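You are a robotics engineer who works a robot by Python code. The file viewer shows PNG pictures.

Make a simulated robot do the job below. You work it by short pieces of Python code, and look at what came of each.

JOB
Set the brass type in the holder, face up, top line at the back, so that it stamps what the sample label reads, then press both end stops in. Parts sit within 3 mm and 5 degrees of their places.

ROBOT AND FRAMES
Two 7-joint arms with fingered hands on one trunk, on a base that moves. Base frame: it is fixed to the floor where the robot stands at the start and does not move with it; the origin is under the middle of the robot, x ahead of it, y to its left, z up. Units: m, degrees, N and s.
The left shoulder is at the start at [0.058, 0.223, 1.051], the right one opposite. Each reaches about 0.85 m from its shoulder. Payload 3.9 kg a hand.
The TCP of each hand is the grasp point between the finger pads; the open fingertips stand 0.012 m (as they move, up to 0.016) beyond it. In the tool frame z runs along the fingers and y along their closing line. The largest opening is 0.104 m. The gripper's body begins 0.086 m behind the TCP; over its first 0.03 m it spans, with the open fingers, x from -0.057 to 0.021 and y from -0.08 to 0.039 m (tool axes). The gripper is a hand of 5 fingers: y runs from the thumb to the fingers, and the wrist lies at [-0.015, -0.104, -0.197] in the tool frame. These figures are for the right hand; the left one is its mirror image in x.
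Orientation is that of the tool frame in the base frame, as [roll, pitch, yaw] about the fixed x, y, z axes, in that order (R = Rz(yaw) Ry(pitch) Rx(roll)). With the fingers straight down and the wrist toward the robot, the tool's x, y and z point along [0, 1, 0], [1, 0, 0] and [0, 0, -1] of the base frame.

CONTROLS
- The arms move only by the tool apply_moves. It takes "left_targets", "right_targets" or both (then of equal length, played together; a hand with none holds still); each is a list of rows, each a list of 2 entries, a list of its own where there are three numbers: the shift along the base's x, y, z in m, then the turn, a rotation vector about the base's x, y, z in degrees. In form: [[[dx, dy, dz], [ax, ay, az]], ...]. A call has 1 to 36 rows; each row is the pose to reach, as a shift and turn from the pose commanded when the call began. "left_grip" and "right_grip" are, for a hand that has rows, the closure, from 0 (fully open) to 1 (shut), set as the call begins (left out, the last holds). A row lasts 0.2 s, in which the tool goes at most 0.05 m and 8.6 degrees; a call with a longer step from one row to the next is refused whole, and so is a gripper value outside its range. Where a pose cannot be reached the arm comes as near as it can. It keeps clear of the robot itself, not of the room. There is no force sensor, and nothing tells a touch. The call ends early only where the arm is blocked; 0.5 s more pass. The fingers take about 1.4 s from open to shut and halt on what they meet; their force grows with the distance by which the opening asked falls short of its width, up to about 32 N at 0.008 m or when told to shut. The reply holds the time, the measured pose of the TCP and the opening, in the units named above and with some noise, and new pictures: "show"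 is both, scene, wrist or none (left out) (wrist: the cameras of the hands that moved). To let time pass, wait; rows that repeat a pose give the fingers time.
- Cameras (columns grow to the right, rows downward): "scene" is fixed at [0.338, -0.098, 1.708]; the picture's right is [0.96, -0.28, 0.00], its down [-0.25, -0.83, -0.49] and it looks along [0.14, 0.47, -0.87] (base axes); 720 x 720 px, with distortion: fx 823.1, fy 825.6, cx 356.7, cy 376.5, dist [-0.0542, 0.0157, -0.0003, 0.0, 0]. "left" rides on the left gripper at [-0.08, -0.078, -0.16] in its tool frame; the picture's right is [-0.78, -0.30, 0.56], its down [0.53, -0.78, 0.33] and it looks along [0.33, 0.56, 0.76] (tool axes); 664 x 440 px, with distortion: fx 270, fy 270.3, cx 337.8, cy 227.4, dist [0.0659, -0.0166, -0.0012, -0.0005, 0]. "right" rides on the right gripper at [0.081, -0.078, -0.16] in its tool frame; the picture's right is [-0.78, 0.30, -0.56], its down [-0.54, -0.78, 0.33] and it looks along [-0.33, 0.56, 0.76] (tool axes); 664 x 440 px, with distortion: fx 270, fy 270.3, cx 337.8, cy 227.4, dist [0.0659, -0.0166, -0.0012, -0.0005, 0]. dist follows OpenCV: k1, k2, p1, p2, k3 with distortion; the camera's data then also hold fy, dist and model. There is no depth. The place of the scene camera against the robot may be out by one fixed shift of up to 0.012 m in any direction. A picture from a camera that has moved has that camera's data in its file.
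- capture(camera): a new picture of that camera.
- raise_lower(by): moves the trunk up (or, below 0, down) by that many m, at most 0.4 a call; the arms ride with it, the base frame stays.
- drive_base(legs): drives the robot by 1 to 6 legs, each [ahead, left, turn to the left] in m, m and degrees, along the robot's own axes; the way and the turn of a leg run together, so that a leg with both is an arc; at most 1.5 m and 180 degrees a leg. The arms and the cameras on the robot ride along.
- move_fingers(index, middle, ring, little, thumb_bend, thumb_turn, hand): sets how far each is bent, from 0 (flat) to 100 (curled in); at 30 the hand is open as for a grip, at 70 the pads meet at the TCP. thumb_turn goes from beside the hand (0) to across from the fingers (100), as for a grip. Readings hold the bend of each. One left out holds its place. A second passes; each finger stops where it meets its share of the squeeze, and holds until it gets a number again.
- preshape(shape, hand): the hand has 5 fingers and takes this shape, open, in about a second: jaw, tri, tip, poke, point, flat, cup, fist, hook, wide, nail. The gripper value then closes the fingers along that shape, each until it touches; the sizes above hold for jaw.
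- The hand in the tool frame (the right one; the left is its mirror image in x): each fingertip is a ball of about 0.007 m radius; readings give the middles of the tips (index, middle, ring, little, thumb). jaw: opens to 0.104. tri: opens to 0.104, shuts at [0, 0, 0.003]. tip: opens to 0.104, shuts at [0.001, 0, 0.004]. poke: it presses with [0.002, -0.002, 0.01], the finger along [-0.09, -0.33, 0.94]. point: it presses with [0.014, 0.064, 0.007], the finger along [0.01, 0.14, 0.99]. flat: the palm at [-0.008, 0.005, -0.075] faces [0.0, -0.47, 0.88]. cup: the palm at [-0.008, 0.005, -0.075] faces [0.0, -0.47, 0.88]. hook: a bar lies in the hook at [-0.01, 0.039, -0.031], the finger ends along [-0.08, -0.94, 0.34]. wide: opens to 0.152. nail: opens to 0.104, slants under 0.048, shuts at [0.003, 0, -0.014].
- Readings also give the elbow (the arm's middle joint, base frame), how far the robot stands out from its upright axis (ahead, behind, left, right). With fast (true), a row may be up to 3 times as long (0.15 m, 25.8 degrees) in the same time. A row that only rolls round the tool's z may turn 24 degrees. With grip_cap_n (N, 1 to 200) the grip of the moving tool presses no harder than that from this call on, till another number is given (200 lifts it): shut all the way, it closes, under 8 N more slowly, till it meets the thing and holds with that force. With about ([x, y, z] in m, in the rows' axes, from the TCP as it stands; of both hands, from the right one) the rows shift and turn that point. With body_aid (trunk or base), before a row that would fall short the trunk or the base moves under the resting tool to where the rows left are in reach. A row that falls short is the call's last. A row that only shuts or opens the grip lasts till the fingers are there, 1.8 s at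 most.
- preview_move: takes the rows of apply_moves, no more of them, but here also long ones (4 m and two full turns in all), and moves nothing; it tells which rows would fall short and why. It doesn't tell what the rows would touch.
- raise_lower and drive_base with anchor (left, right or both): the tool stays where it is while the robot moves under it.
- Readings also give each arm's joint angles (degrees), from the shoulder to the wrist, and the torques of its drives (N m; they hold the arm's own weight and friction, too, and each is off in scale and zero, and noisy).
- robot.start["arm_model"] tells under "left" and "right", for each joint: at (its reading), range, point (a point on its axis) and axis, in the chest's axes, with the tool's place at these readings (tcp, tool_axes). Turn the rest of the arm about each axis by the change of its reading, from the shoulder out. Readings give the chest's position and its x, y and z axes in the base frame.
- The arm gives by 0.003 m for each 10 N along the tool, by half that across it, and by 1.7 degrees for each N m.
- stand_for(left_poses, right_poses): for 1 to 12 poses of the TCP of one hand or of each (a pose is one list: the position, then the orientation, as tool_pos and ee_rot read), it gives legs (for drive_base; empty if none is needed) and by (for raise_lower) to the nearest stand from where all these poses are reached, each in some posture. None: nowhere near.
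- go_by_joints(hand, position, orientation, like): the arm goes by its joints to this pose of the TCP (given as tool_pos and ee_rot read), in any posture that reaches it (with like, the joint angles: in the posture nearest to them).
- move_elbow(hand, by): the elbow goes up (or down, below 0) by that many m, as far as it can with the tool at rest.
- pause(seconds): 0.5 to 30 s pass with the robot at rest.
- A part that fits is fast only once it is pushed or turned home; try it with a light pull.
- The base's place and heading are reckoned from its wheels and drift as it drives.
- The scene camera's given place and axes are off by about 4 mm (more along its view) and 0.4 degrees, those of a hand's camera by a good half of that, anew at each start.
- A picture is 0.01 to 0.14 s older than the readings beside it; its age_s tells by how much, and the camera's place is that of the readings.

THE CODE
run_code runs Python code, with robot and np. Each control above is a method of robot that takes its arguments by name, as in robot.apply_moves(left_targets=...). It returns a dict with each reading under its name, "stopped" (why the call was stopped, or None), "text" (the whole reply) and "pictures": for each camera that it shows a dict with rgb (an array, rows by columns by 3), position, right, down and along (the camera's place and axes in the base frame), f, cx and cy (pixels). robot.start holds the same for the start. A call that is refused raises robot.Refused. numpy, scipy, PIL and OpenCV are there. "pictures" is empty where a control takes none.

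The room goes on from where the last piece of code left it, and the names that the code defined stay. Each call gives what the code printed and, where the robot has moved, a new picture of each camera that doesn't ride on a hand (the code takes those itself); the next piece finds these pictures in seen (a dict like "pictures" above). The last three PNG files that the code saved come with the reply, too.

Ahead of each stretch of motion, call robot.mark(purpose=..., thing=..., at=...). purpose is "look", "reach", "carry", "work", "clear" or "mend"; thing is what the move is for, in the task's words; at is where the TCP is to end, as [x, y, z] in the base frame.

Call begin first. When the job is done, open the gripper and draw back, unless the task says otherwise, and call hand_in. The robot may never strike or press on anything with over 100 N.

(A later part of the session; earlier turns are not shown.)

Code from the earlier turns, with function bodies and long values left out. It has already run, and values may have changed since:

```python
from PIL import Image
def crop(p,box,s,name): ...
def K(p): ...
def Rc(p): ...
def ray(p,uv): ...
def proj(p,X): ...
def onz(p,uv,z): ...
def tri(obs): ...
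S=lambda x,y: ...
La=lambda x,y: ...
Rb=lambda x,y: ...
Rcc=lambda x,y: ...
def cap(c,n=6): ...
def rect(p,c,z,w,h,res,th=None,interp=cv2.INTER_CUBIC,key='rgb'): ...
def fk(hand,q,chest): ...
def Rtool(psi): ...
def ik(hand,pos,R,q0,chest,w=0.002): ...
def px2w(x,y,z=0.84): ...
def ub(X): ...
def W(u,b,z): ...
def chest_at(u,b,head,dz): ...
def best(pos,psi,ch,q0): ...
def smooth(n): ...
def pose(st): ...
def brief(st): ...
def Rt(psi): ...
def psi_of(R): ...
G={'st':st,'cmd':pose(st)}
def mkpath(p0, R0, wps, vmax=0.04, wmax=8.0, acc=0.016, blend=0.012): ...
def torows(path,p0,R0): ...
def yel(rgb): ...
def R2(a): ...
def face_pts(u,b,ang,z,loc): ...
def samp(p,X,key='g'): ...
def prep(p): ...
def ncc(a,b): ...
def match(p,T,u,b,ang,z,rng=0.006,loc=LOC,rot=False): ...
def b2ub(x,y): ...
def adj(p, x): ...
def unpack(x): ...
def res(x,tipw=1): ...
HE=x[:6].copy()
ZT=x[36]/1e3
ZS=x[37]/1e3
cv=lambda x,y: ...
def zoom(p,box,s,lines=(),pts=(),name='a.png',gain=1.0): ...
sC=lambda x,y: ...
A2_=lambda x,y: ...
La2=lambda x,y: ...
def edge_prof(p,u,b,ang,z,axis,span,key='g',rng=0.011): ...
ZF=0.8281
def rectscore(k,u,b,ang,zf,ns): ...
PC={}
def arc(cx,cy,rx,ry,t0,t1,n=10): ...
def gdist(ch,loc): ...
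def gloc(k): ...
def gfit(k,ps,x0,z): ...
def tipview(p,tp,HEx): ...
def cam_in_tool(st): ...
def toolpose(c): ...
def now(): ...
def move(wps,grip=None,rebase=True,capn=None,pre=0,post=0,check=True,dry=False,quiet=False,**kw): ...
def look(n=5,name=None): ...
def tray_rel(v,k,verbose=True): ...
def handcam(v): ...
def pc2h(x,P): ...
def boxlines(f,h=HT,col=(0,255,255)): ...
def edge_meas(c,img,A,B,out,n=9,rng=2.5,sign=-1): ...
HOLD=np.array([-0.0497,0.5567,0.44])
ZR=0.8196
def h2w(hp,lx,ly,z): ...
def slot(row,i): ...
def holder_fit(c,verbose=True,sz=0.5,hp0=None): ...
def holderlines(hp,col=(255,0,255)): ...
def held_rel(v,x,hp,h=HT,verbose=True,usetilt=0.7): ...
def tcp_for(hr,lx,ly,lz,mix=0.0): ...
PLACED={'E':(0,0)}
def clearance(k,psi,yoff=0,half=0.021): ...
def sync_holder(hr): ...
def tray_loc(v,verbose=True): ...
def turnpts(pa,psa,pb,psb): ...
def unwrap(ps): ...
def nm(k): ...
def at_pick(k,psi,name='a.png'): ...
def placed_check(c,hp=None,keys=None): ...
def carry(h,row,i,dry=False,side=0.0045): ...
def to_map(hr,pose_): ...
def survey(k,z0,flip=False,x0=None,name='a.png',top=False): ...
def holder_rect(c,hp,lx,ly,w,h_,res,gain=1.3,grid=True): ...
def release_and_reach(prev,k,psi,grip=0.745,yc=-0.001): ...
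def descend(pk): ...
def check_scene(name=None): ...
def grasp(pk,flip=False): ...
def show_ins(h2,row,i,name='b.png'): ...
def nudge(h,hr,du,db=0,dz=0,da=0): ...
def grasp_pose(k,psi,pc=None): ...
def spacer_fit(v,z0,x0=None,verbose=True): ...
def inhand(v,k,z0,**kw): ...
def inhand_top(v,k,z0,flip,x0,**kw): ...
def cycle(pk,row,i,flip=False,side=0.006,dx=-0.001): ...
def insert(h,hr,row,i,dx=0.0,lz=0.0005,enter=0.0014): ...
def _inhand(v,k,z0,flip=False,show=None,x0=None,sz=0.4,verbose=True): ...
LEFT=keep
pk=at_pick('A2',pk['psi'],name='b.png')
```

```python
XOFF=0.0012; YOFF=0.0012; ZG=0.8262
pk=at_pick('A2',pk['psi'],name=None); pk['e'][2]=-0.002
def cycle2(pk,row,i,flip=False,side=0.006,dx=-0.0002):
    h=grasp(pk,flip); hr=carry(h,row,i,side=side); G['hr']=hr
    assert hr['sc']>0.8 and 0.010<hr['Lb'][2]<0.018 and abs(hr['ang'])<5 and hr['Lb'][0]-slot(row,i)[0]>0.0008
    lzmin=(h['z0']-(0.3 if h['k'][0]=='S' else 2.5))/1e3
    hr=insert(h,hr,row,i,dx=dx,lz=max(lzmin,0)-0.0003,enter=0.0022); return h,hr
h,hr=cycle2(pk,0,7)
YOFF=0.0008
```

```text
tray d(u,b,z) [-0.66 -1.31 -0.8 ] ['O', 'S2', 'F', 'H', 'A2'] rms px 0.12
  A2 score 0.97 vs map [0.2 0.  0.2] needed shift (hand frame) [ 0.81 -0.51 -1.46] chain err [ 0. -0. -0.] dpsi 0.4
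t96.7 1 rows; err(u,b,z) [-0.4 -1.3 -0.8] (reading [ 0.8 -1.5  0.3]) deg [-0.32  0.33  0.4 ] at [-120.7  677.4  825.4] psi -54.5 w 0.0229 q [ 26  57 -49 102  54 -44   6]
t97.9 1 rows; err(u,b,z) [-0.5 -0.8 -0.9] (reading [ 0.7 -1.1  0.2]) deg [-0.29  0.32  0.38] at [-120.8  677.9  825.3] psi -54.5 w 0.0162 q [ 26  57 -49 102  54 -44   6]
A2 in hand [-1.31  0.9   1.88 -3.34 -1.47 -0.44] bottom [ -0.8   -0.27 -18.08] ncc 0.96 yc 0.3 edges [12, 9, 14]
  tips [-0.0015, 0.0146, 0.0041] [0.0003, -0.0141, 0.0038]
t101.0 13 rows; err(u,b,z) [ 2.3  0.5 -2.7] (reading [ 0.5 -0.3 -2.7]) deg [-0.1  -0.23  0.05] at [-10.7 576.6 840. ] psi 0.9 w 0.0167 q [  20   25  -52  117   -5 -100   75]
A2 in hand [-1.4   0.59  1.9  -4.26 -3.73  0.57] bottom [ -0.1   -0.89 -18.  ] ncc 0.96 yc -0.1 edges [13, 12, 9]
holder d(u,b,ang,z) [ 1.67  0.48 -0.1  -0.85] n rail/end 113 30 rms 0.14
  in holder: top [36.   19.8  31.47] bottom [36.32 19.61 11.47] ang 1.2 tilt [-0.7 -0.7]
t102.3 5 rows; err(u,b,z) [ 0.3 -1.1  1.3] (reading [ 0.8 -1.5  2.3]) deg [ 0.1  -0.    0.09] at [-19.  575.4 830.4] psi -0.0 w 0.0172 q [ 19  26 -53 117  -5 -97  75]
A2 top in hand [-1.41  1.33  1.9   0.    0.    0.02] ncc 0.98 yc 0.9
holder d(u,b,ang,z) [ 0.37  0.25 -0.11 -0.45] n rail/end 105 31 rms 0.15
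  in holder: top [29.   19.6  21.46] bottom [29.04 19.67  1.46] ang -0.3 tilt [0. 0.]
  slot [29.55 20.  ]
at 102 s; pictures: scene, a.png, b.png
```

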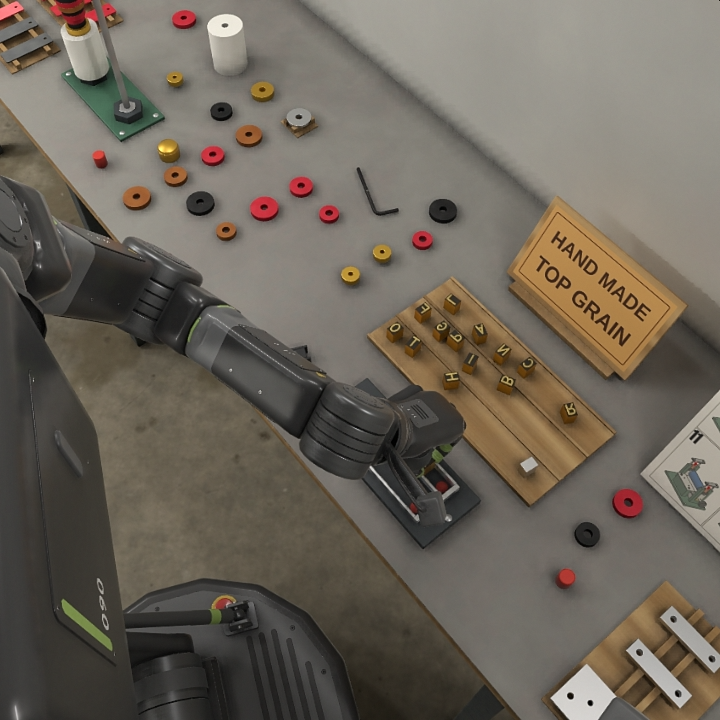

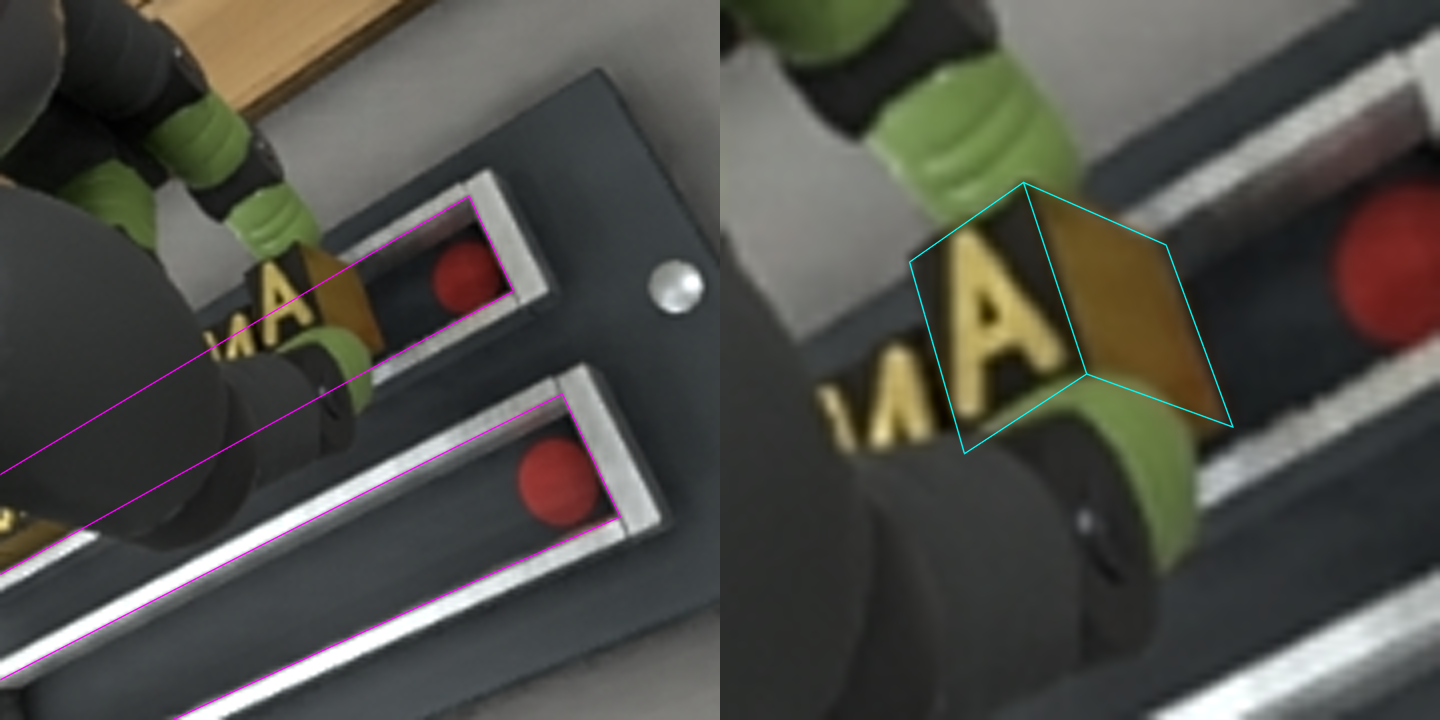

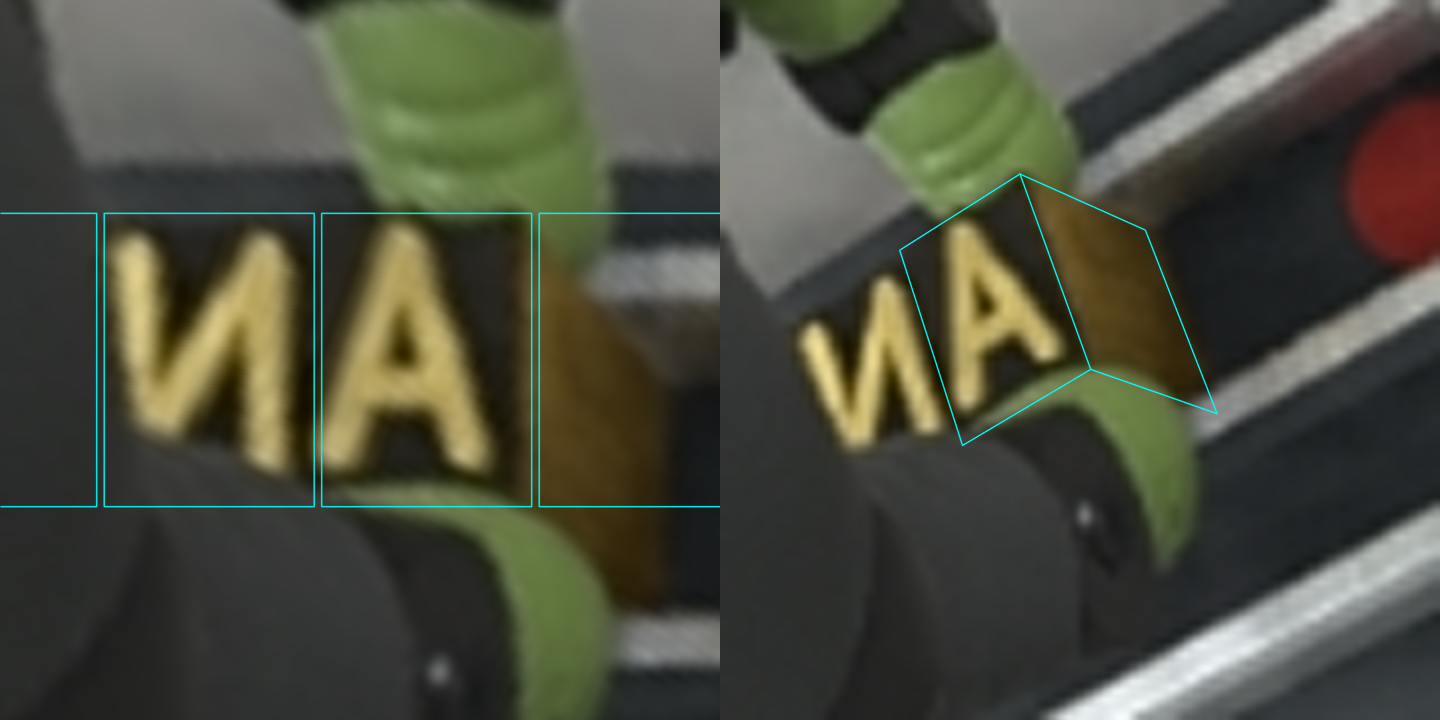

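```python
c_=check_scene(); x_,sc=gfit('T',[c_],PC['T'],ZT); print('T',((x_-PC['T'])*[1e3,1e3,1]).round(1),sc); PLACED['A2']=(0,7)
pk=release_and_reach('A2','H',PC['H'][2],grip=0.76,yc=0.0008)
print(placed_check(check_scene()))
```

```text
scene: hidden or changed []
T [-0.3 -0.  -0.1] 0.9712052448665475
t103.7 1 rows; err(u,b,z) [ 1.4 -2.7  1.9] (reading [ 2.2 -1.9  2.3]) deg [-0.02  0.06  0.05] at [-17.9 573.8 831. ] psi -0.1 w 0.0245 q [ 19  26 -53 117  -5 -97  75]
clearance {'idx': (np.float64(3.8), 'I'), 'thb': (np.float64(34.6), 'I')}
t105.7 8 rows; err(u,b,z) [-1.9 -0.7 -0.4] (reading [-1.   0.6 -0.6]) deg [ 0.02  0.4  -0.32] at [-87.8 676.3 847.6] psi -30.4 w 0.0248 q [ 25  48 -44 110  28 -63  41]
  tray d(u,b,z) [-0.73 -0.52 -0.34] ['O', 'S2', 'I', 'C', 'T', 'F', 'H', 'R', 'B'] rms px 0.23
  H score 0.91 vs map [ 0.1 -0.   0.5] needed shift (hand frame) [  1.     0.91 -21.7 ] chain err [-0.6  1.  -0.1] dpsi 0.8
scene: hidden or changed ['A1?', 'F?', 'G?', 'I?', 'L?', 'O?', 'P?']
{'E': array([-0.2258,  0.5084, -3.2153,  0.8721]), 'D2': array([-0.264 ,  0.4677, -1.1814,  0.9133]), 'A3': array([-0.3374,  0.04  , -1.5879,  0.9676]), 'M': array([-0.3095,  0.2258, -1.6174,  0.9602]), 'S1': array([-0.4945,  0.0358, -0.778 ,  0.9148]), 'D1': array([-0.2809,  0.6334, -1.2004,  0.8967]), 'N2': array([-0.329 ,  0.1202, -1.414 ,  0.9211]), 'A2': array([-0.2069, -0.2006,  0.3732,  0.9637])}
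at 106 s; pictures: scene, a.png
```

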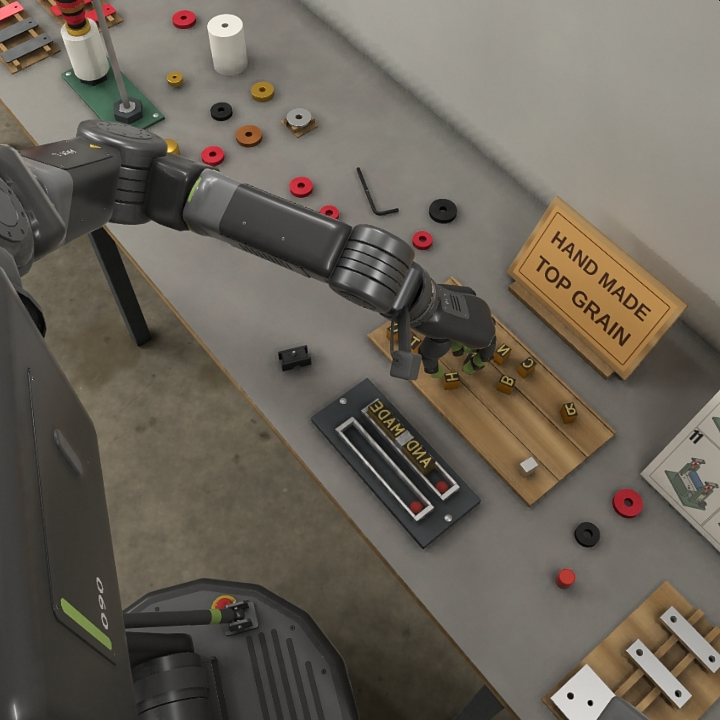

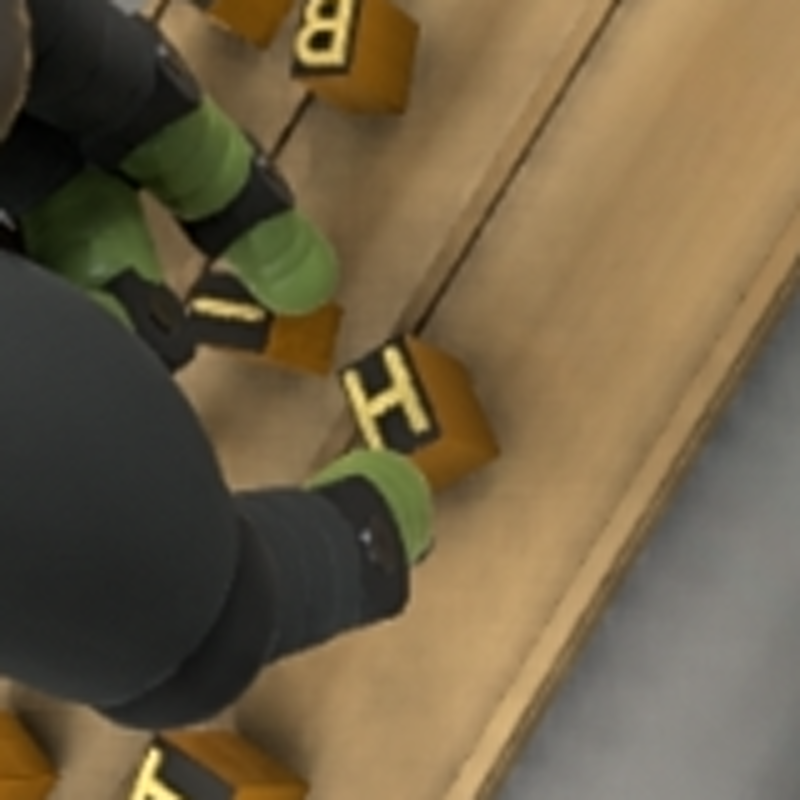

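```python
h,hr=cycle(pk,0,8,dx=-0.0001)
```

```text
t106.7 3 rows; err(u,b,z) [ 0.9 -1.2  1.2] (reading [ 2.5 -0.6  0.8]) deg [-0.21 -0.15  0.25] at [-84.9 675.8 827.4] psi -29.8 w 0.0248 q [ 23  47 -45 108  25 -60  42]
  tray d(u,b,z) [-0.01 -0.31  0.64] ['O', 'S2', 'C', 'T', 'H', 'R', 'B'] rms px 0.12
  H score 0.93 vs map [0.1 0.  0.2] needed shift (hand frame) [-1.27  0.32 -0.57] chain err [-0.4 -1.2  0.6] dpsi -0.1
t108.1 1 rows; err(u,b,z) [-0.2 -0.2  0.8] (reading [1.2 0.4 0.4]) deg [ 0.04 -0.03  0.02] at [-85.1 675.9 827.6] psi -29.8 w 0.0105 q [ 23  47 -45 108  25 -60  42]
H in hand [-2.47 -0.86  1.23 -3.39 -2.36  0.45] bottom [ -1.64  -2.04 -18.72] ncc 0.94 yc -1.2 edges [13, 11, 13]
  tips [-0.0006, 0.0125, 0.0034] [0.0002, -0.015, 0.0027]
t110.4 9 rows; err(u,b,z) [-0.9 -0.4  0.1] (reading [ 0.7 -0.2  0.4]) deg [ 0.05  0.01 -0.01] at [  0.3 577.5 843.4] psi -0.0 w 0.0118 q [  22   23  -53  115   -5 -100   75]
H in hand [-2.32 -0.94  1.26 -4.28 -5.34  0.36] bottom [ -0.45  -2.43 -18.59] ncc 0.94 yc -1.2 edges [9, 11, 9]
holder d(u,b,ang,z) [-1.1   0.05 -0.12  0.05] n rail/end 117 31 rms 0.19
  in holder: top [48.91 19.52 33.32] bottom [49.54 19.26 13.33] ang 0.0 tilt [-0.8 -1.8]
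t111.8 5 rows; err(u,b,z) [ 1.  -0.   0.4] (reading [ 0.4 -0.5  1.9]) deg [0.04 0.02 0.02] at [ -4.4 578.1 830.1] psi 0.1 w 0.0119 q [ 21  24 -54 114  -5 -98  75]
H top in hand [-2.21 -0.82  1.33  0.    0.   -0.73] ncc 0.92 yc -1.2
holder d(u,b,ang,z) [ 0.77  0.45 -0.04 -0.76] n rail/end 110 30 rms 0.2
  in holder: top [42.44 19.83 20.87] bottom [42.41 19.83  0.87] ang -1.0 tilt [0. 0.]
  slot [42.6 20. ]
at 112 s; pictures: scene, a.png, b.png
```

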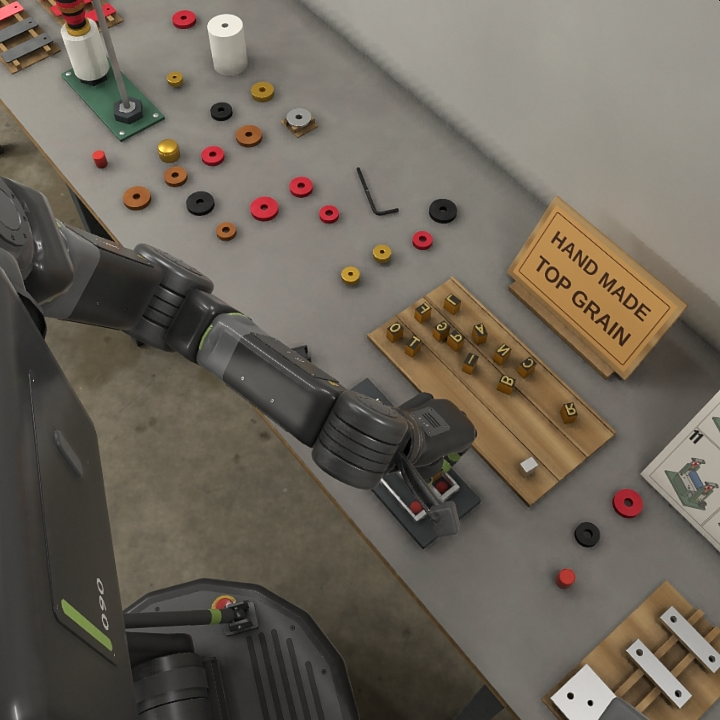

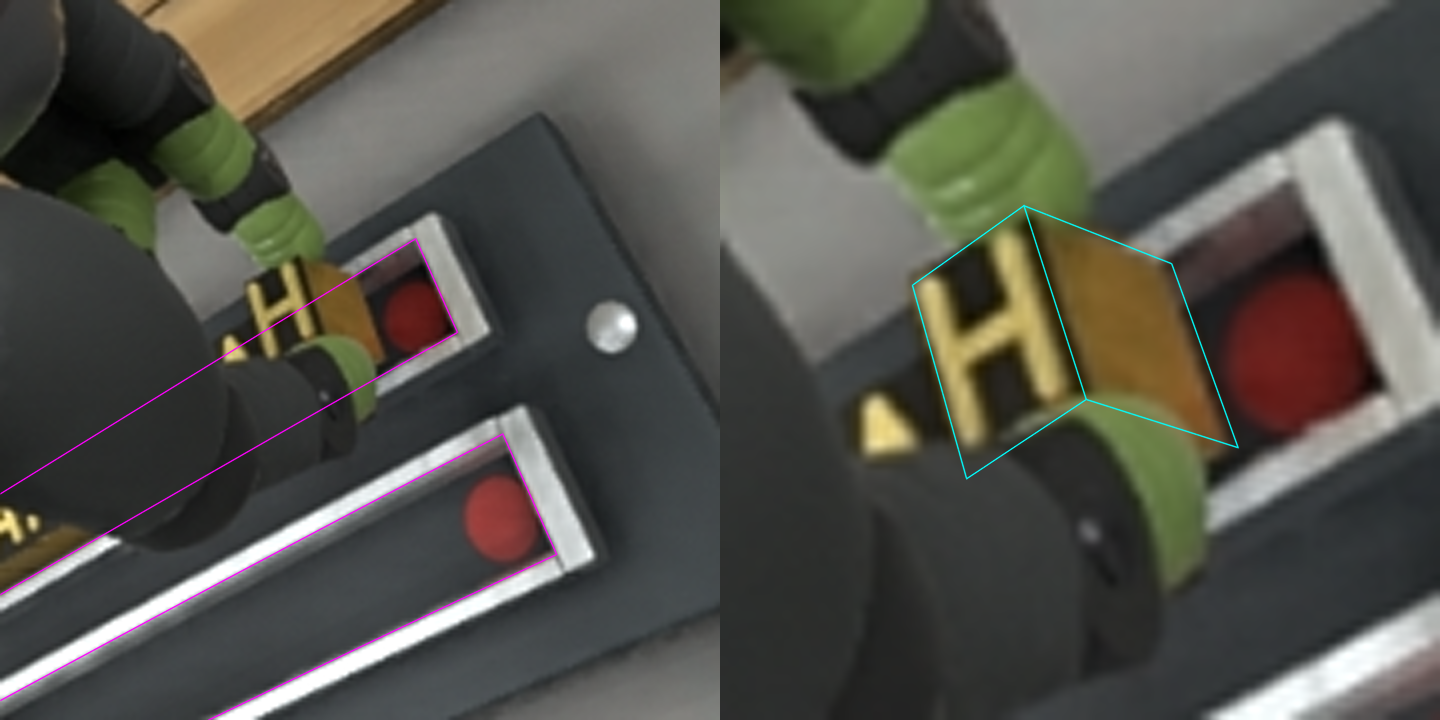

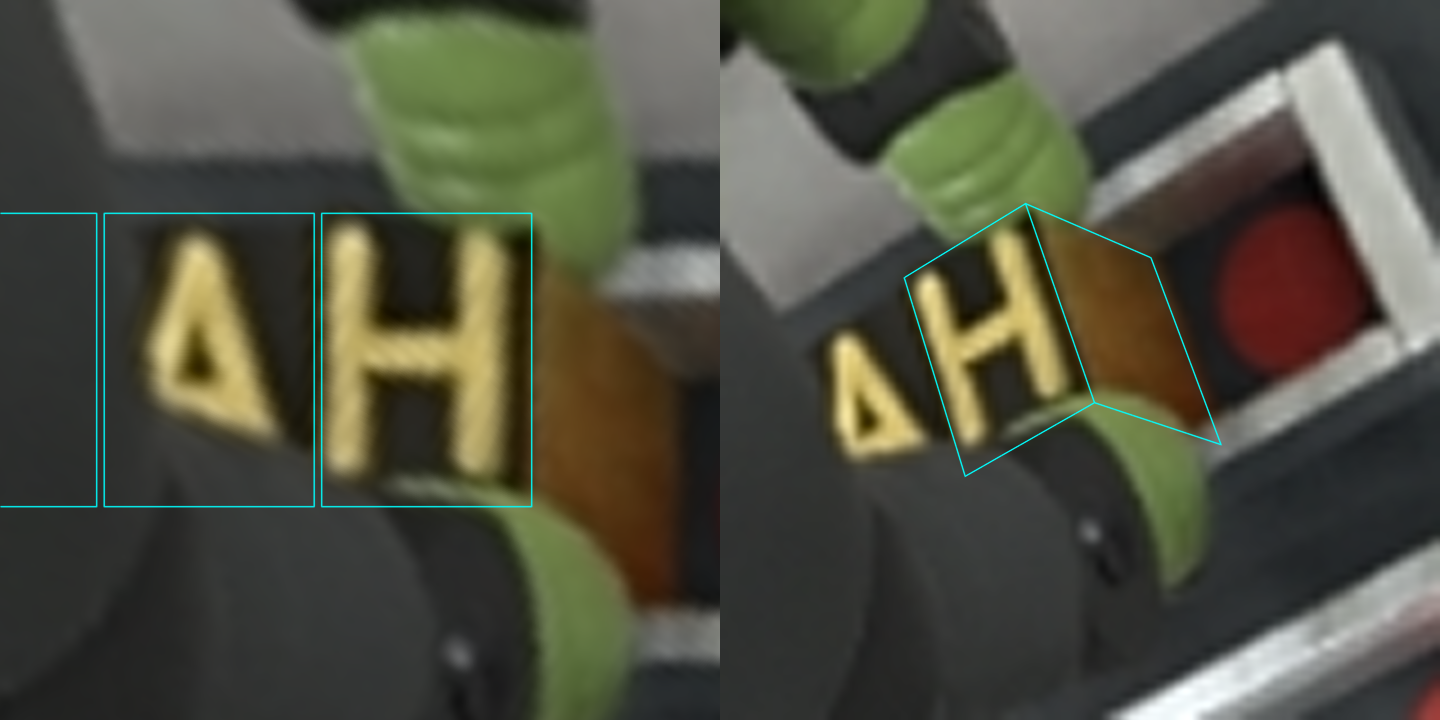

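```python
check_scene(); PLACED['H']=(0,8)
pk=release_and_reach('H','N1',PC['N1'][2],grip=0.76,yc=-0.0009)
c_=check_scene(); print(placed_check(c_))
Image.fromarray(holder_rect(c_,np.r_[HOLD,ZR],0,0,0.165,0.08,0.00012,grid=False)).save('b.png')
```

```text
scene: hidden or changed []
t113.3 1 rows; err(u,b,z) [ 1.  -0.2  0.5] (reading [ 0.5 -0.5  2. ]) deg [ 0.    0.05 -0.01] at [ -4.5 577.9 830.2] psi 0.1 w 0.022 q [ 21  24 -53 114  -5 -98  75]
clearance {'idx': (np.float64(22.5), 'C'), 'thb': (np.float64(8.8), 'I')}
t115.6 9 rows; err(u,b,z) [2.  0.3 1.3] (reading [3.3 0.4 2.1]) deg [ 0.2   0.19 -0.11] at [-72.6 754.8 849.3] psi 6.8 w 0.0219 q [ 32  30 -40  93   9 -84  65]
  tray d(u,b,z) [-0.06  0.6  -0.52] ['I', 'C', 'F', 'N1', 'R', 'G', 'B'] rms px 0.08
  N1 score 0.89 vs map [-0.  -0.  -0.1] needed shift (hand frame) [ -1.95   0.51 -23.65] chain err [ 0.5 -2.   1.8] dpsi -0.0
scene: hidden or changed ['A1?', 'F?', 'G?', 'L?', 'N1?']
{'E': array([-0.2415,  0.5178, -2.7313,  0.8755]), 'D2': array([-0.278 ,  0.4753, -1.2758,  0.9138]), 'A3': array([-0.3419,  0.0376, -1.7519,  0.9674]), 'M': array([-0.3137,  0.2583, -1.6264,  0.9625]), 'S1': array([-0.4706,  0.0695, -0.6786,  0.9243]), 'D1': array([-0.2774,  0.6258, -0.9686,  0.8971]), 'N2': array([-0.34  ,  0.0466, -1.5035,  0.9241]), 'A2': array([-0.4602, -0.1501, -0.2662,  0.9711]), 'H': array([-0.2134,  0.0086, -1.0488,  0.9034])}
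at 116 s; pictures: scene, a.png, b.png
```

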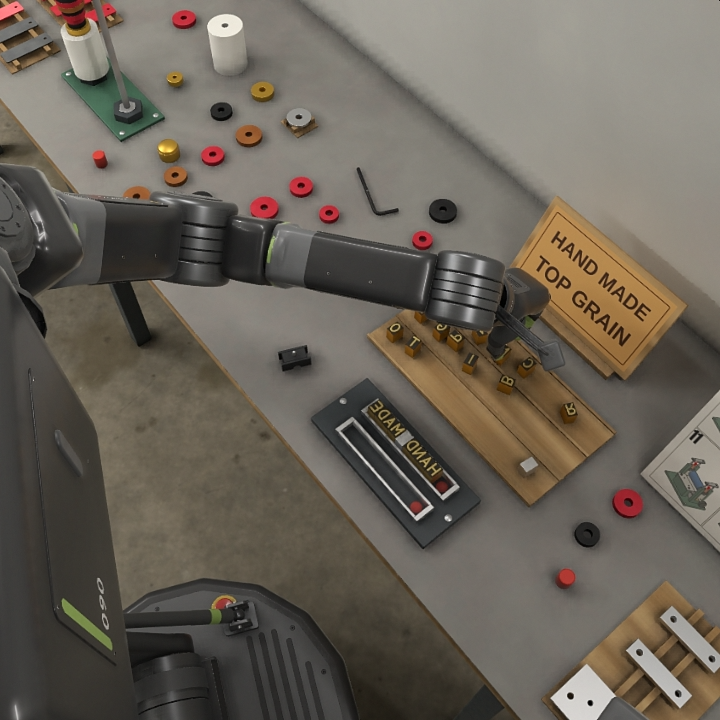

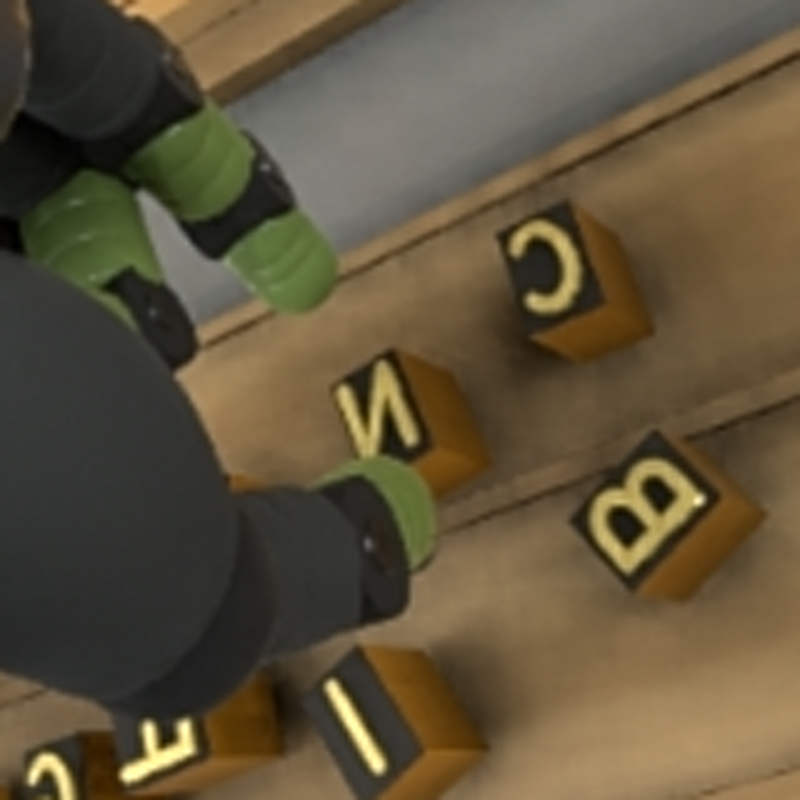

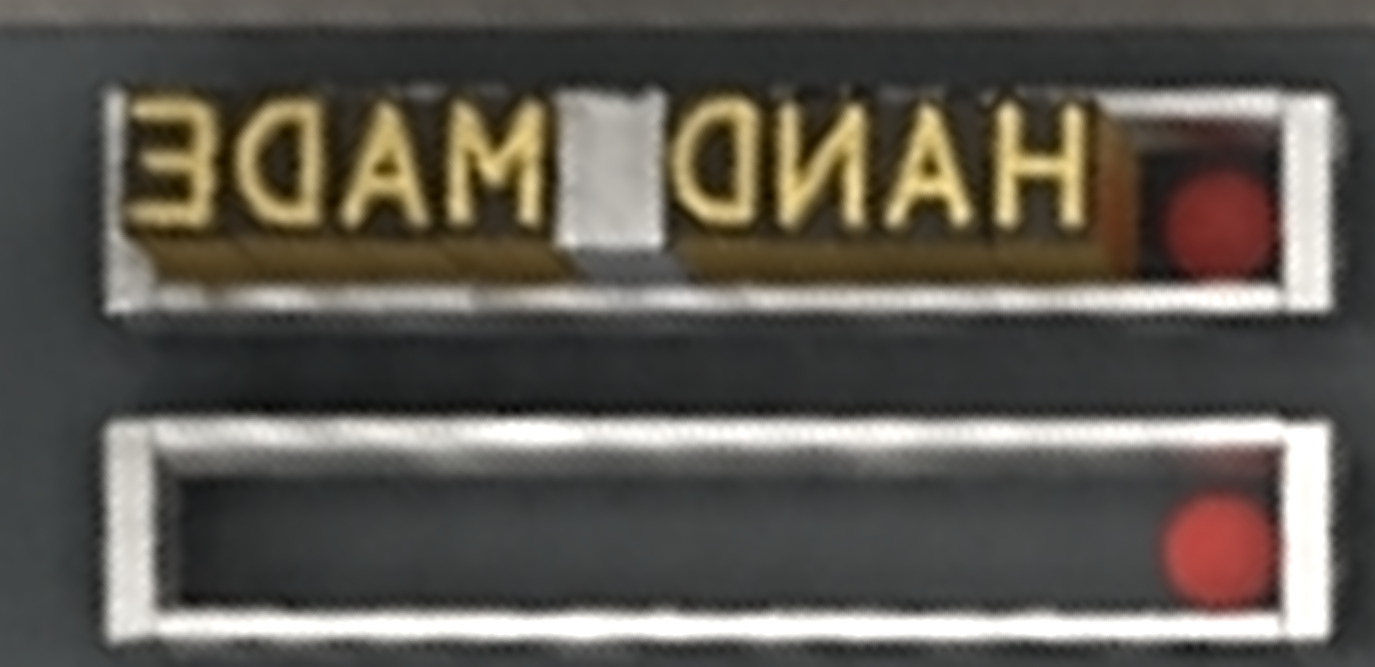

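```python
pk=descend(pk); h=grasp(pk); hr=carry(h,1,0,side=0.005)
print(placed_check(adj(hr['v'],HE),hr['hp']))
```

```text
t116.5 3 rows; err(u,b,z) [-0.5  0.4 -2.5] (reading [-1.3 -0.7 -1.5]) deg [ 0.15 -0.17 -0.13] at [-75.2 754.8 823.7] psi 6.8 w 0.0219 q [ 30  30 -41  90   7 -80  66]
  tray d(u,b,z) [ 0.94  0.51 -0.63] ['I', 'P', 'C', 'F', 'N1', 'R', 'G'] rms px 0.26
  N1 score 0.93 vs map [-0.  -0.   0.4] needed shift (hand frame) [1.46 0.01 1.86] chain err [-0.7  1.3 -1.9] dpsi 0.5
t117.1 1 rows; err(u,b,z) [ 1.7  1.6 -1. ] (reading [1.5 1.6 0.6]) deg [-0.39 -0.04 -0.21] at [-73.  756.  825.2] psi 6.7 w 0.0219 q [ 31  30 -40  90   8 -80  66]
t118.2 1 rows; err(u,b,z) [ 1.4  1.4 -1.2] (reading [1.3 1.5 0.2]) deg [-0.36 -0.03 -0.21] at [-73.2 755.9 825. ] psi 6.7 w 0.01 q [ 31  30 -40  90   8 -80  66]
N1 in hand [-1.9  -1.58  1.81 -2.21 -2.34 -0.33] bottom [ -1.09  -2.35 -18.15] ncc 0.95 yc -2.3 edges [12, 11, 13]
  tips [-0.0012, 0.0117, 0.0049] [-0.0005, -0.0163, 0.0032]
t121.0 11 rows; err(u,b,z) [-2.   1.  -0.5] (reading [-0.7  1.4  0.8]) deg [-0.09 -0.07  0.22] at [-106.5  538.9  842.2] psi 1.0 w 0.009 q [  8  40 -48 132  -5 -96  79]
N1 in hand [-1.67 -1.49  1.83 -2.77 -2.99 -0.84] bottom [ -0.63  -2.47 -18.12] ncc 0.93 yc -2.3 edges [12, 10, 12]
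holder d(u,b,ang,z) [-0.81 -0.38  0.05 -0.63] n rail/end 94 20 rms 0.14
  in holder: top [-57.75 -18.49  33.37] bottom [-57.64 -18.37  13.37] ang -0.3 tilt [ 0.3 -0.2]
{'E': array([-8.0751,  6.1244,  6.9539,  0.509 ]), 'D2': array([-0.0919,  0.599 , -0.8653,  0.9169]), 'A3': array([-0.0469,  0.1883, -1.7311,  0.9705]), 'M': array([-0.106 ,  0.2989, -1.2046,  0.977 ]), 'S1': array([-0.1634,  0.065 , -0.8447,  0.9725]), 'D1': array([-0.0623,  0.6334, -0.0554,  0.9237]), 'N2': array([-0.0512, -0.0073, -0.9543,  0.9274]), 'A2': array([-0.1141, -0.1453, -0.1259,  0.9817]), 'H': array([ 0.0674,  0.0615, -1.1862,  0.9157])}
at 121 s; pictures: scene, b.png, a.png
```

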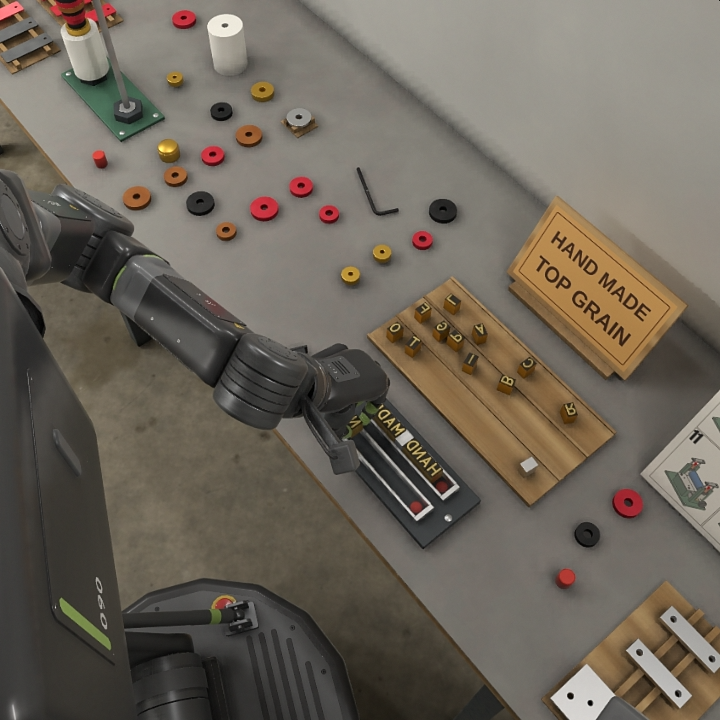

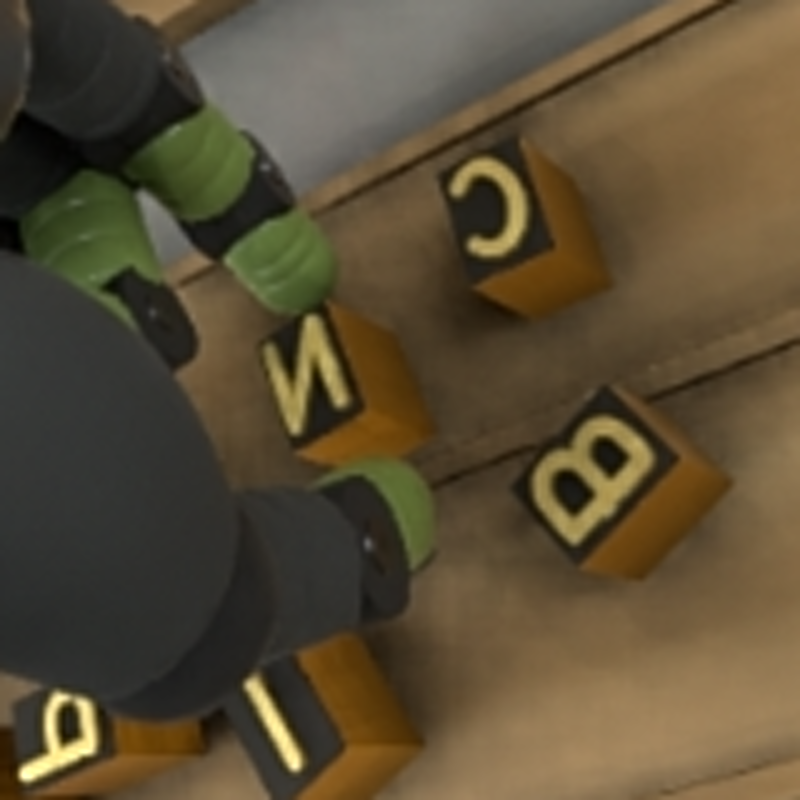

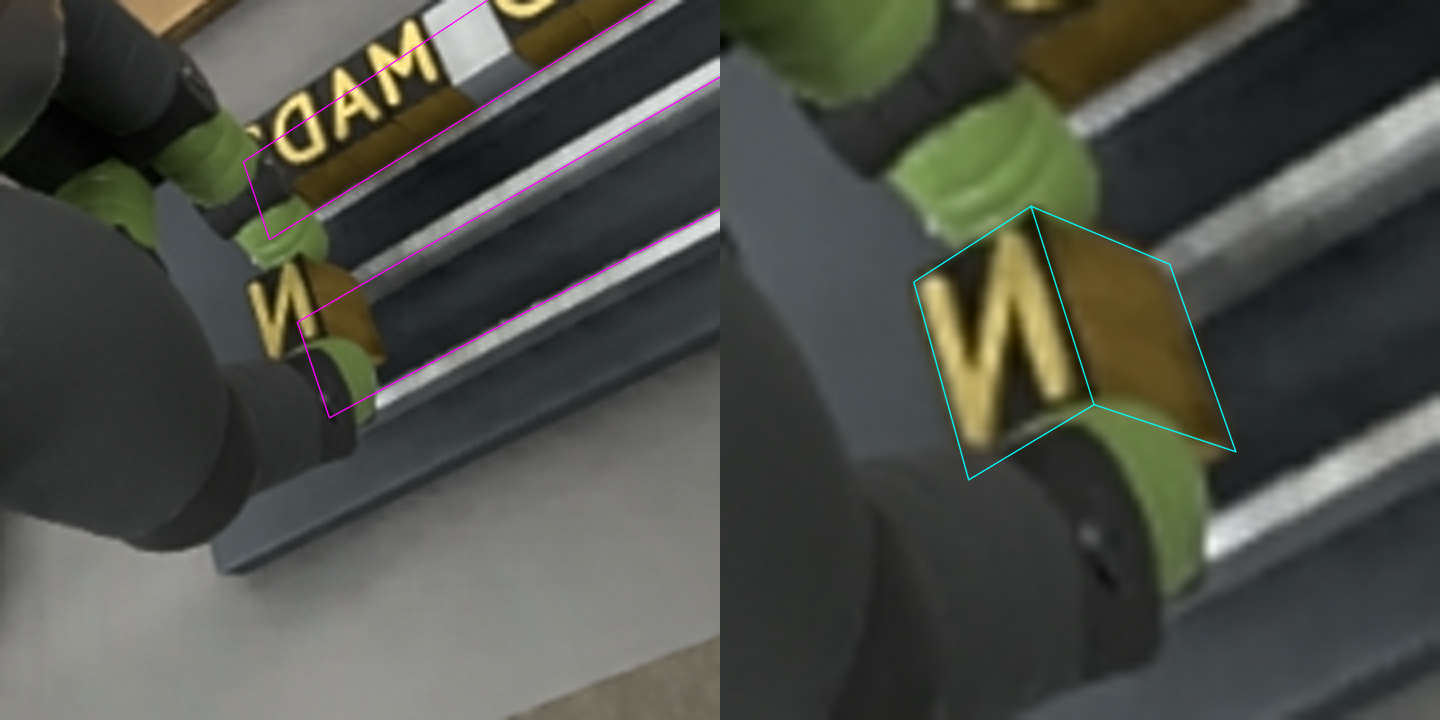

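```python
def grasp(pk,flip=False):
    k=pk['k']
    if pk['e'][0]>0.0022 or pk['e'][0]<-0.0016 or abs(pk['e'][1])>0.0025 or pk['e'][2]<-0.0014 or pk['e'][2]>(0.0012 if k[0]=='S' else 0.0022):
        move([(pk['tg'],pk['Rg'])],rebase=False,check=False)
    move([],grip=1.0,capn=7,pre=1,rebase=False,check=False)
    z0=((ZS if k[0]=='S' else ZF)-G['cmd'][0][2])*1e3
    v=look(name=k+' held'); x,sc=inhand(v,k,z0,flip=flip,sz=0.1); print('  tips',G['st']['left_fingertips'][0],G['st']['left_fingertips'][4])
    LEFT.discard(k); G['h']=dict(k=k,x=x,z0=z0,flip=flip)
    assert 0.006<G['st']['left_width']<0.021 and sc>0.8
    return G['h']
hr=insert(h,hr,1,0,dx=0.0,lz=-0.0003,enter=0.002)
```

```text
t122.3 5 rows; err(u,b,z) [ 0.5 -0.8  0.9] (reading [ 0.7 -0.3  0.5]) deg [-0.16 -0.09  0.07] at [-109.3  536.9  830.1] psi 1.3 w 0.0091 q [  6  41 -49 130  -6 -94  80]
N1 top in hand [-1.45 -1.42  1.9   0.    0.   -1.92] ncc 0.92 yc -2.3
holder d(u,b,ang,z) [ 0.7  -0.45 -0.06  0.06] n rail/end 82 20 rms 0.14
  in holder: top [-61.87 -20.38  20.61] bottom [-61.76 -20.36   0.61] ang -0.9 tilt [0. 0.]
  slot [-61.8 -20. ]
at 122 s; pictures: scene, b.png
```

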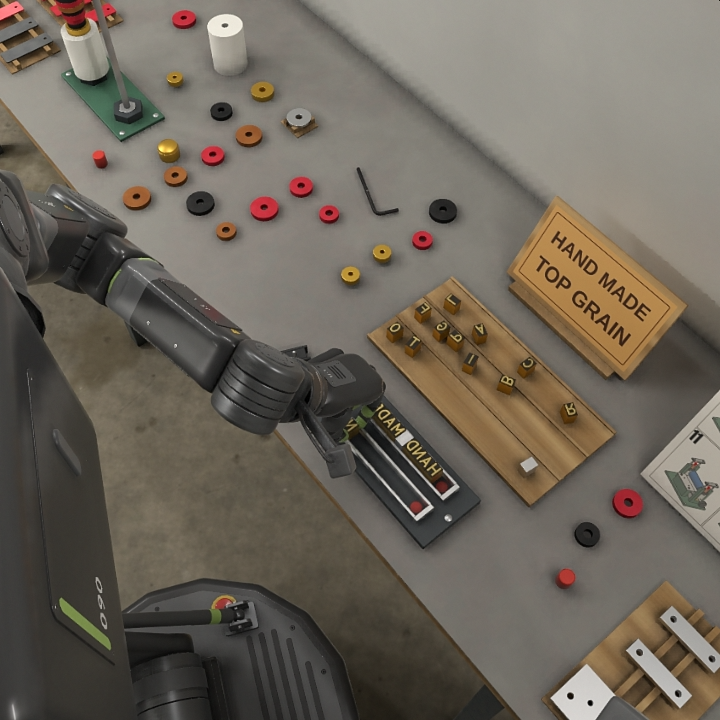

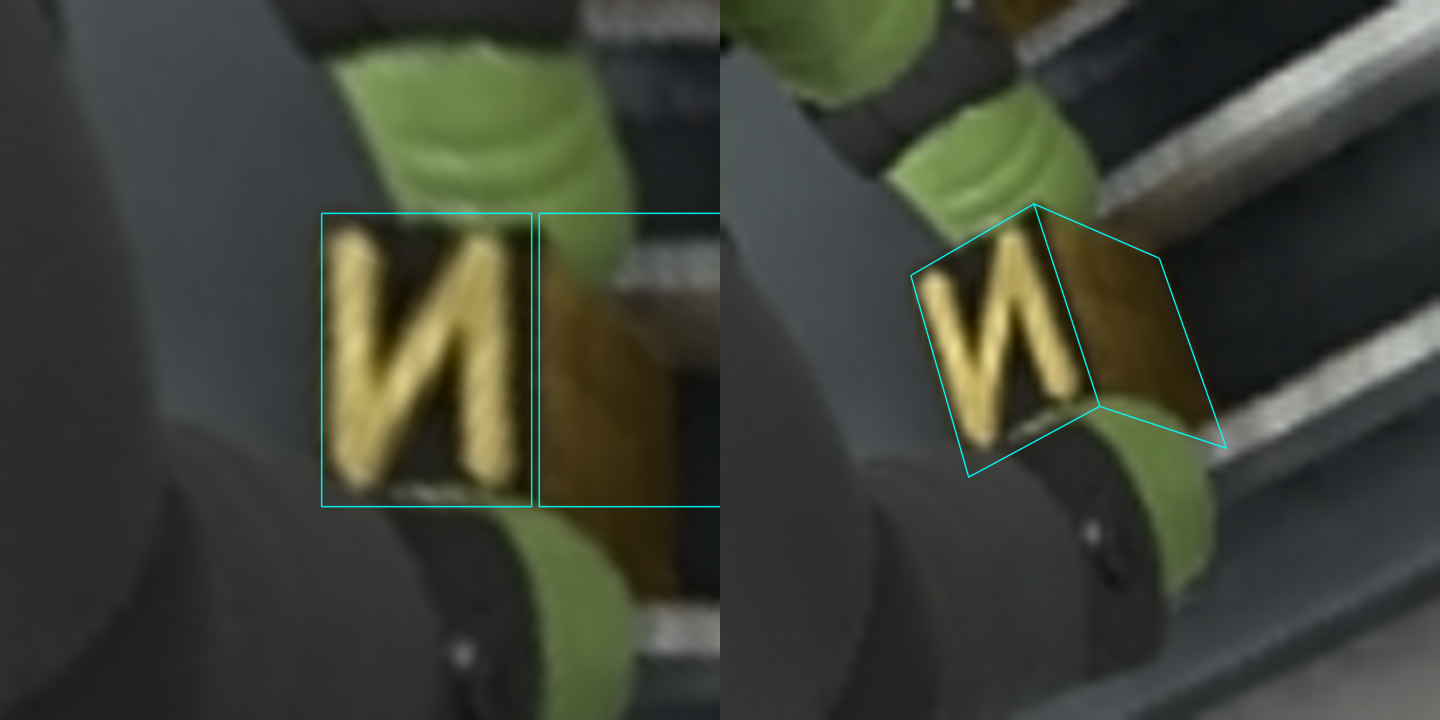

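```python
def nxt(prev,row,i,k,grip=0.775,psi=None):
    check_scene(); PLACED[prev]=(row,i)
    pk=release_and_reach(prev,k,PC[k][2] if psi is None else psi,grip=grip,yc=hr['x'][1]/1e3)
    print({a:list(b.round(1)) for a,b in placed_check(check_scene()).items()}.__repr__().replace('np.float64',''))
    return pk
pk=nxt('N1',1,0,'I')
```

```text
scene: hidden or changed []
t123.9 1 rows; err(u,b,z) [-0.5 -0.6  0.1] (reading [ 0.2 -1.2  0.9]) deg [-0.05  0.1   0.05] at [-110.2  537.1  829.3] psi 1.3 w 0.0241 q [  6  41 -49 130  -6 -94  80]
clearance {'idx': (np.float64(5.1), 'A1'), 'thb': (np.float64(33.0), 'P')}
t126.2 9 rows; err(u,b,z) [ 1.  -1.8 -1.3] (reading [-0.2 -2.1 -0.8]) deg [-0.05  0.27 -0.34] at [-89.3 711.7 846.7] psi 22.2 w 0.0235 q [ 27  28 -38 100   2 -98  78]
  tray d(u,b,z) [ 1.2   0.79 -0.57] ['O', 'I', 'C', 'R'] rms px 0.21
  I score 0.96 vs map [-0.   0.3 -0.2] needed shift (hand frame) [  1.34   2.69 -21.1 ] chain err [-2.5 -0.8 -0.7] dpsi 0.1
scene: hidden or changed ['A1?', 'C?', 'F?', 'G?', 'I?', 'L?', 'O?', 'P?', 'T?']
{'E': [(-0.2), (0.6), (-2.1), (0.8)], 'D2': [(-0.3), (0.5), (-1.3), (0.9)], 'A3': [(-0.4), (0.1), (-1.4), (1.0)], 'M': [(-0.3), (0.3), (-1.5), (1.0)], 'S1': [(-0.5), (0.3), (-1.1), (0.9)], 'D1': [(-0.3), (0.6), (-1.6), (0.9)], 'N2': [(-0.3), (0.1), (-1.7), (0.9)], 'A2': [(-0.5), (-0.2), (0.1), (1.0)], 'H': [(-0.2), (-0.0), (-1.3), (0.9)], 'N1': [(-0.6), (0.1), (-0.9), (0.9)]}
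at 126 s; pictures: scene, a.png
```

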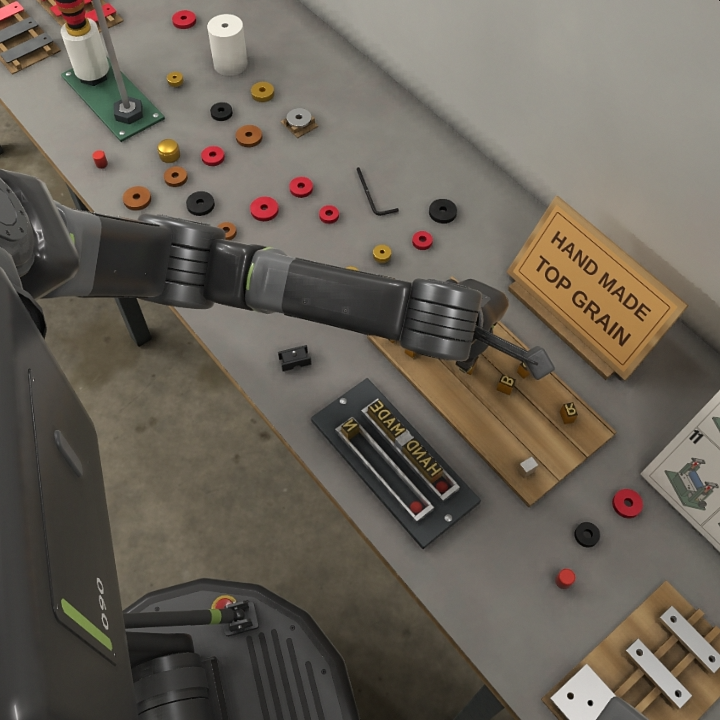

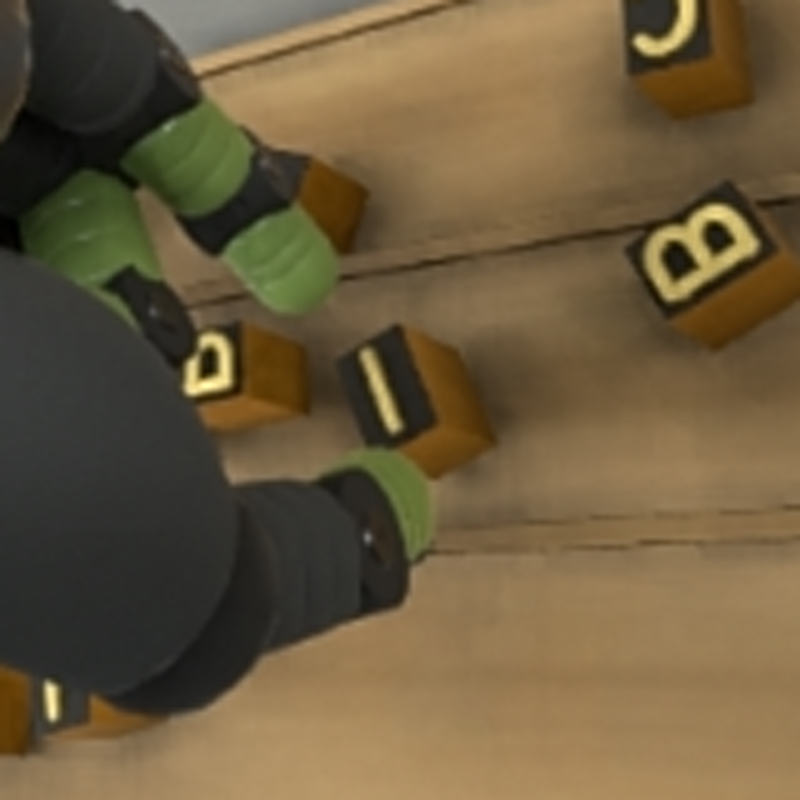

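```python
h,hr=cycle(pk,1,1,dx=-0.0002)
```

```text
t127.2 3 rows; err(u,b,z) [ 1.5 -0.6 -0.3] (reading [1.3 1.7 1.1]) deg [-0.17 -0.24  0.15] at [-88.8 713.2 825.9] psi 22.7 w 0.0235 q [ 26  27 -39  97   0 -94  79]
  tray d(u,b,z) [ 1.19 -0.4  -0.27] ['O', 'I', 'C', 'R'] rms px 0.12
  I score 0.98 vs map [-0.1  0.2  0.3] needed shift (hand frame) [-0.34  0.24  0.03] chain err [-0.1 -0.4 -0. ] dpsi 0.2
t128.5 1 rows; err(u,b,z) [ 0.9 -0.5 -0.3] (reading [0.6 1.9 1.1]) deg [-0.01 -0.01  0.  ] at [-89.1 713.1 825.9] psi 22.7 w 0.0147 q [ 26  27 -39  97   0 -94  79]
I in hand [-1.14  0.5   1.91 -1.03 -2.41 -0.23] bottom [ -0.3    0.14 -18.07] ncc 0.98 yc 0.5 edges [12, 14, 17]
  tips [-0.0004, 0.0145, 0.0042] [0.0007, -0.0136, 0.0032]
t131.1 10 rows; err(u,b,z) [-1.5  1.   1.2] (reading [-0.8  0.7  1.9]) deg [0.12 0.13 0.38] at [-92.7 536.9 843.9] psi 1.0 w 0.0148 q [ 10  38 -50 131  -6 -99  78]
I in hand [-0.99  0.73  1.89 -2.23 -4.16  0.64] bottom [  0.46  -0.04 -18.05] ncc 0.95 yc 0.6 edges [12, 11, 10]
holder d(u,b,ang,z) [ 0.67  0.41 -0.01  0.03] n rail/end 90 22 rms 0.16
  in holder: top [-44.78 -19.12  34.42] bottom [-44.48 -18.91  14.43] ang 1.3 tilt [ 0.7 -1. ]
t132.4 5 rows; err(u,b,z) [ 0.5 -0.1 -0.2] (reading [1.3 0.2 0.9]) deg [ 0.12 -0.04 -0.05] at [-97.2 535.3 828.9] psi -0.2 w 0.0149 q [  8  39 -50 129  -6 -95  79]
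I top in hand [-1.09  0.71  1.93  0.    0.   -0.94] ncc 0.97 yc 0.6
holder d(u,b,ang,z) [-0.63 -0.02 -0.13 -0.63] n rail/end 81 22 rms 0.2
  in holder: top [-48.01 -20.39  20.17] bottom [-48.09 -20.39   0.17] ang -1.5 tilt [0. 0.]
  slot [-48.75 -20.  ]
at 132 s; pictures: scene, a.png, b.png
```

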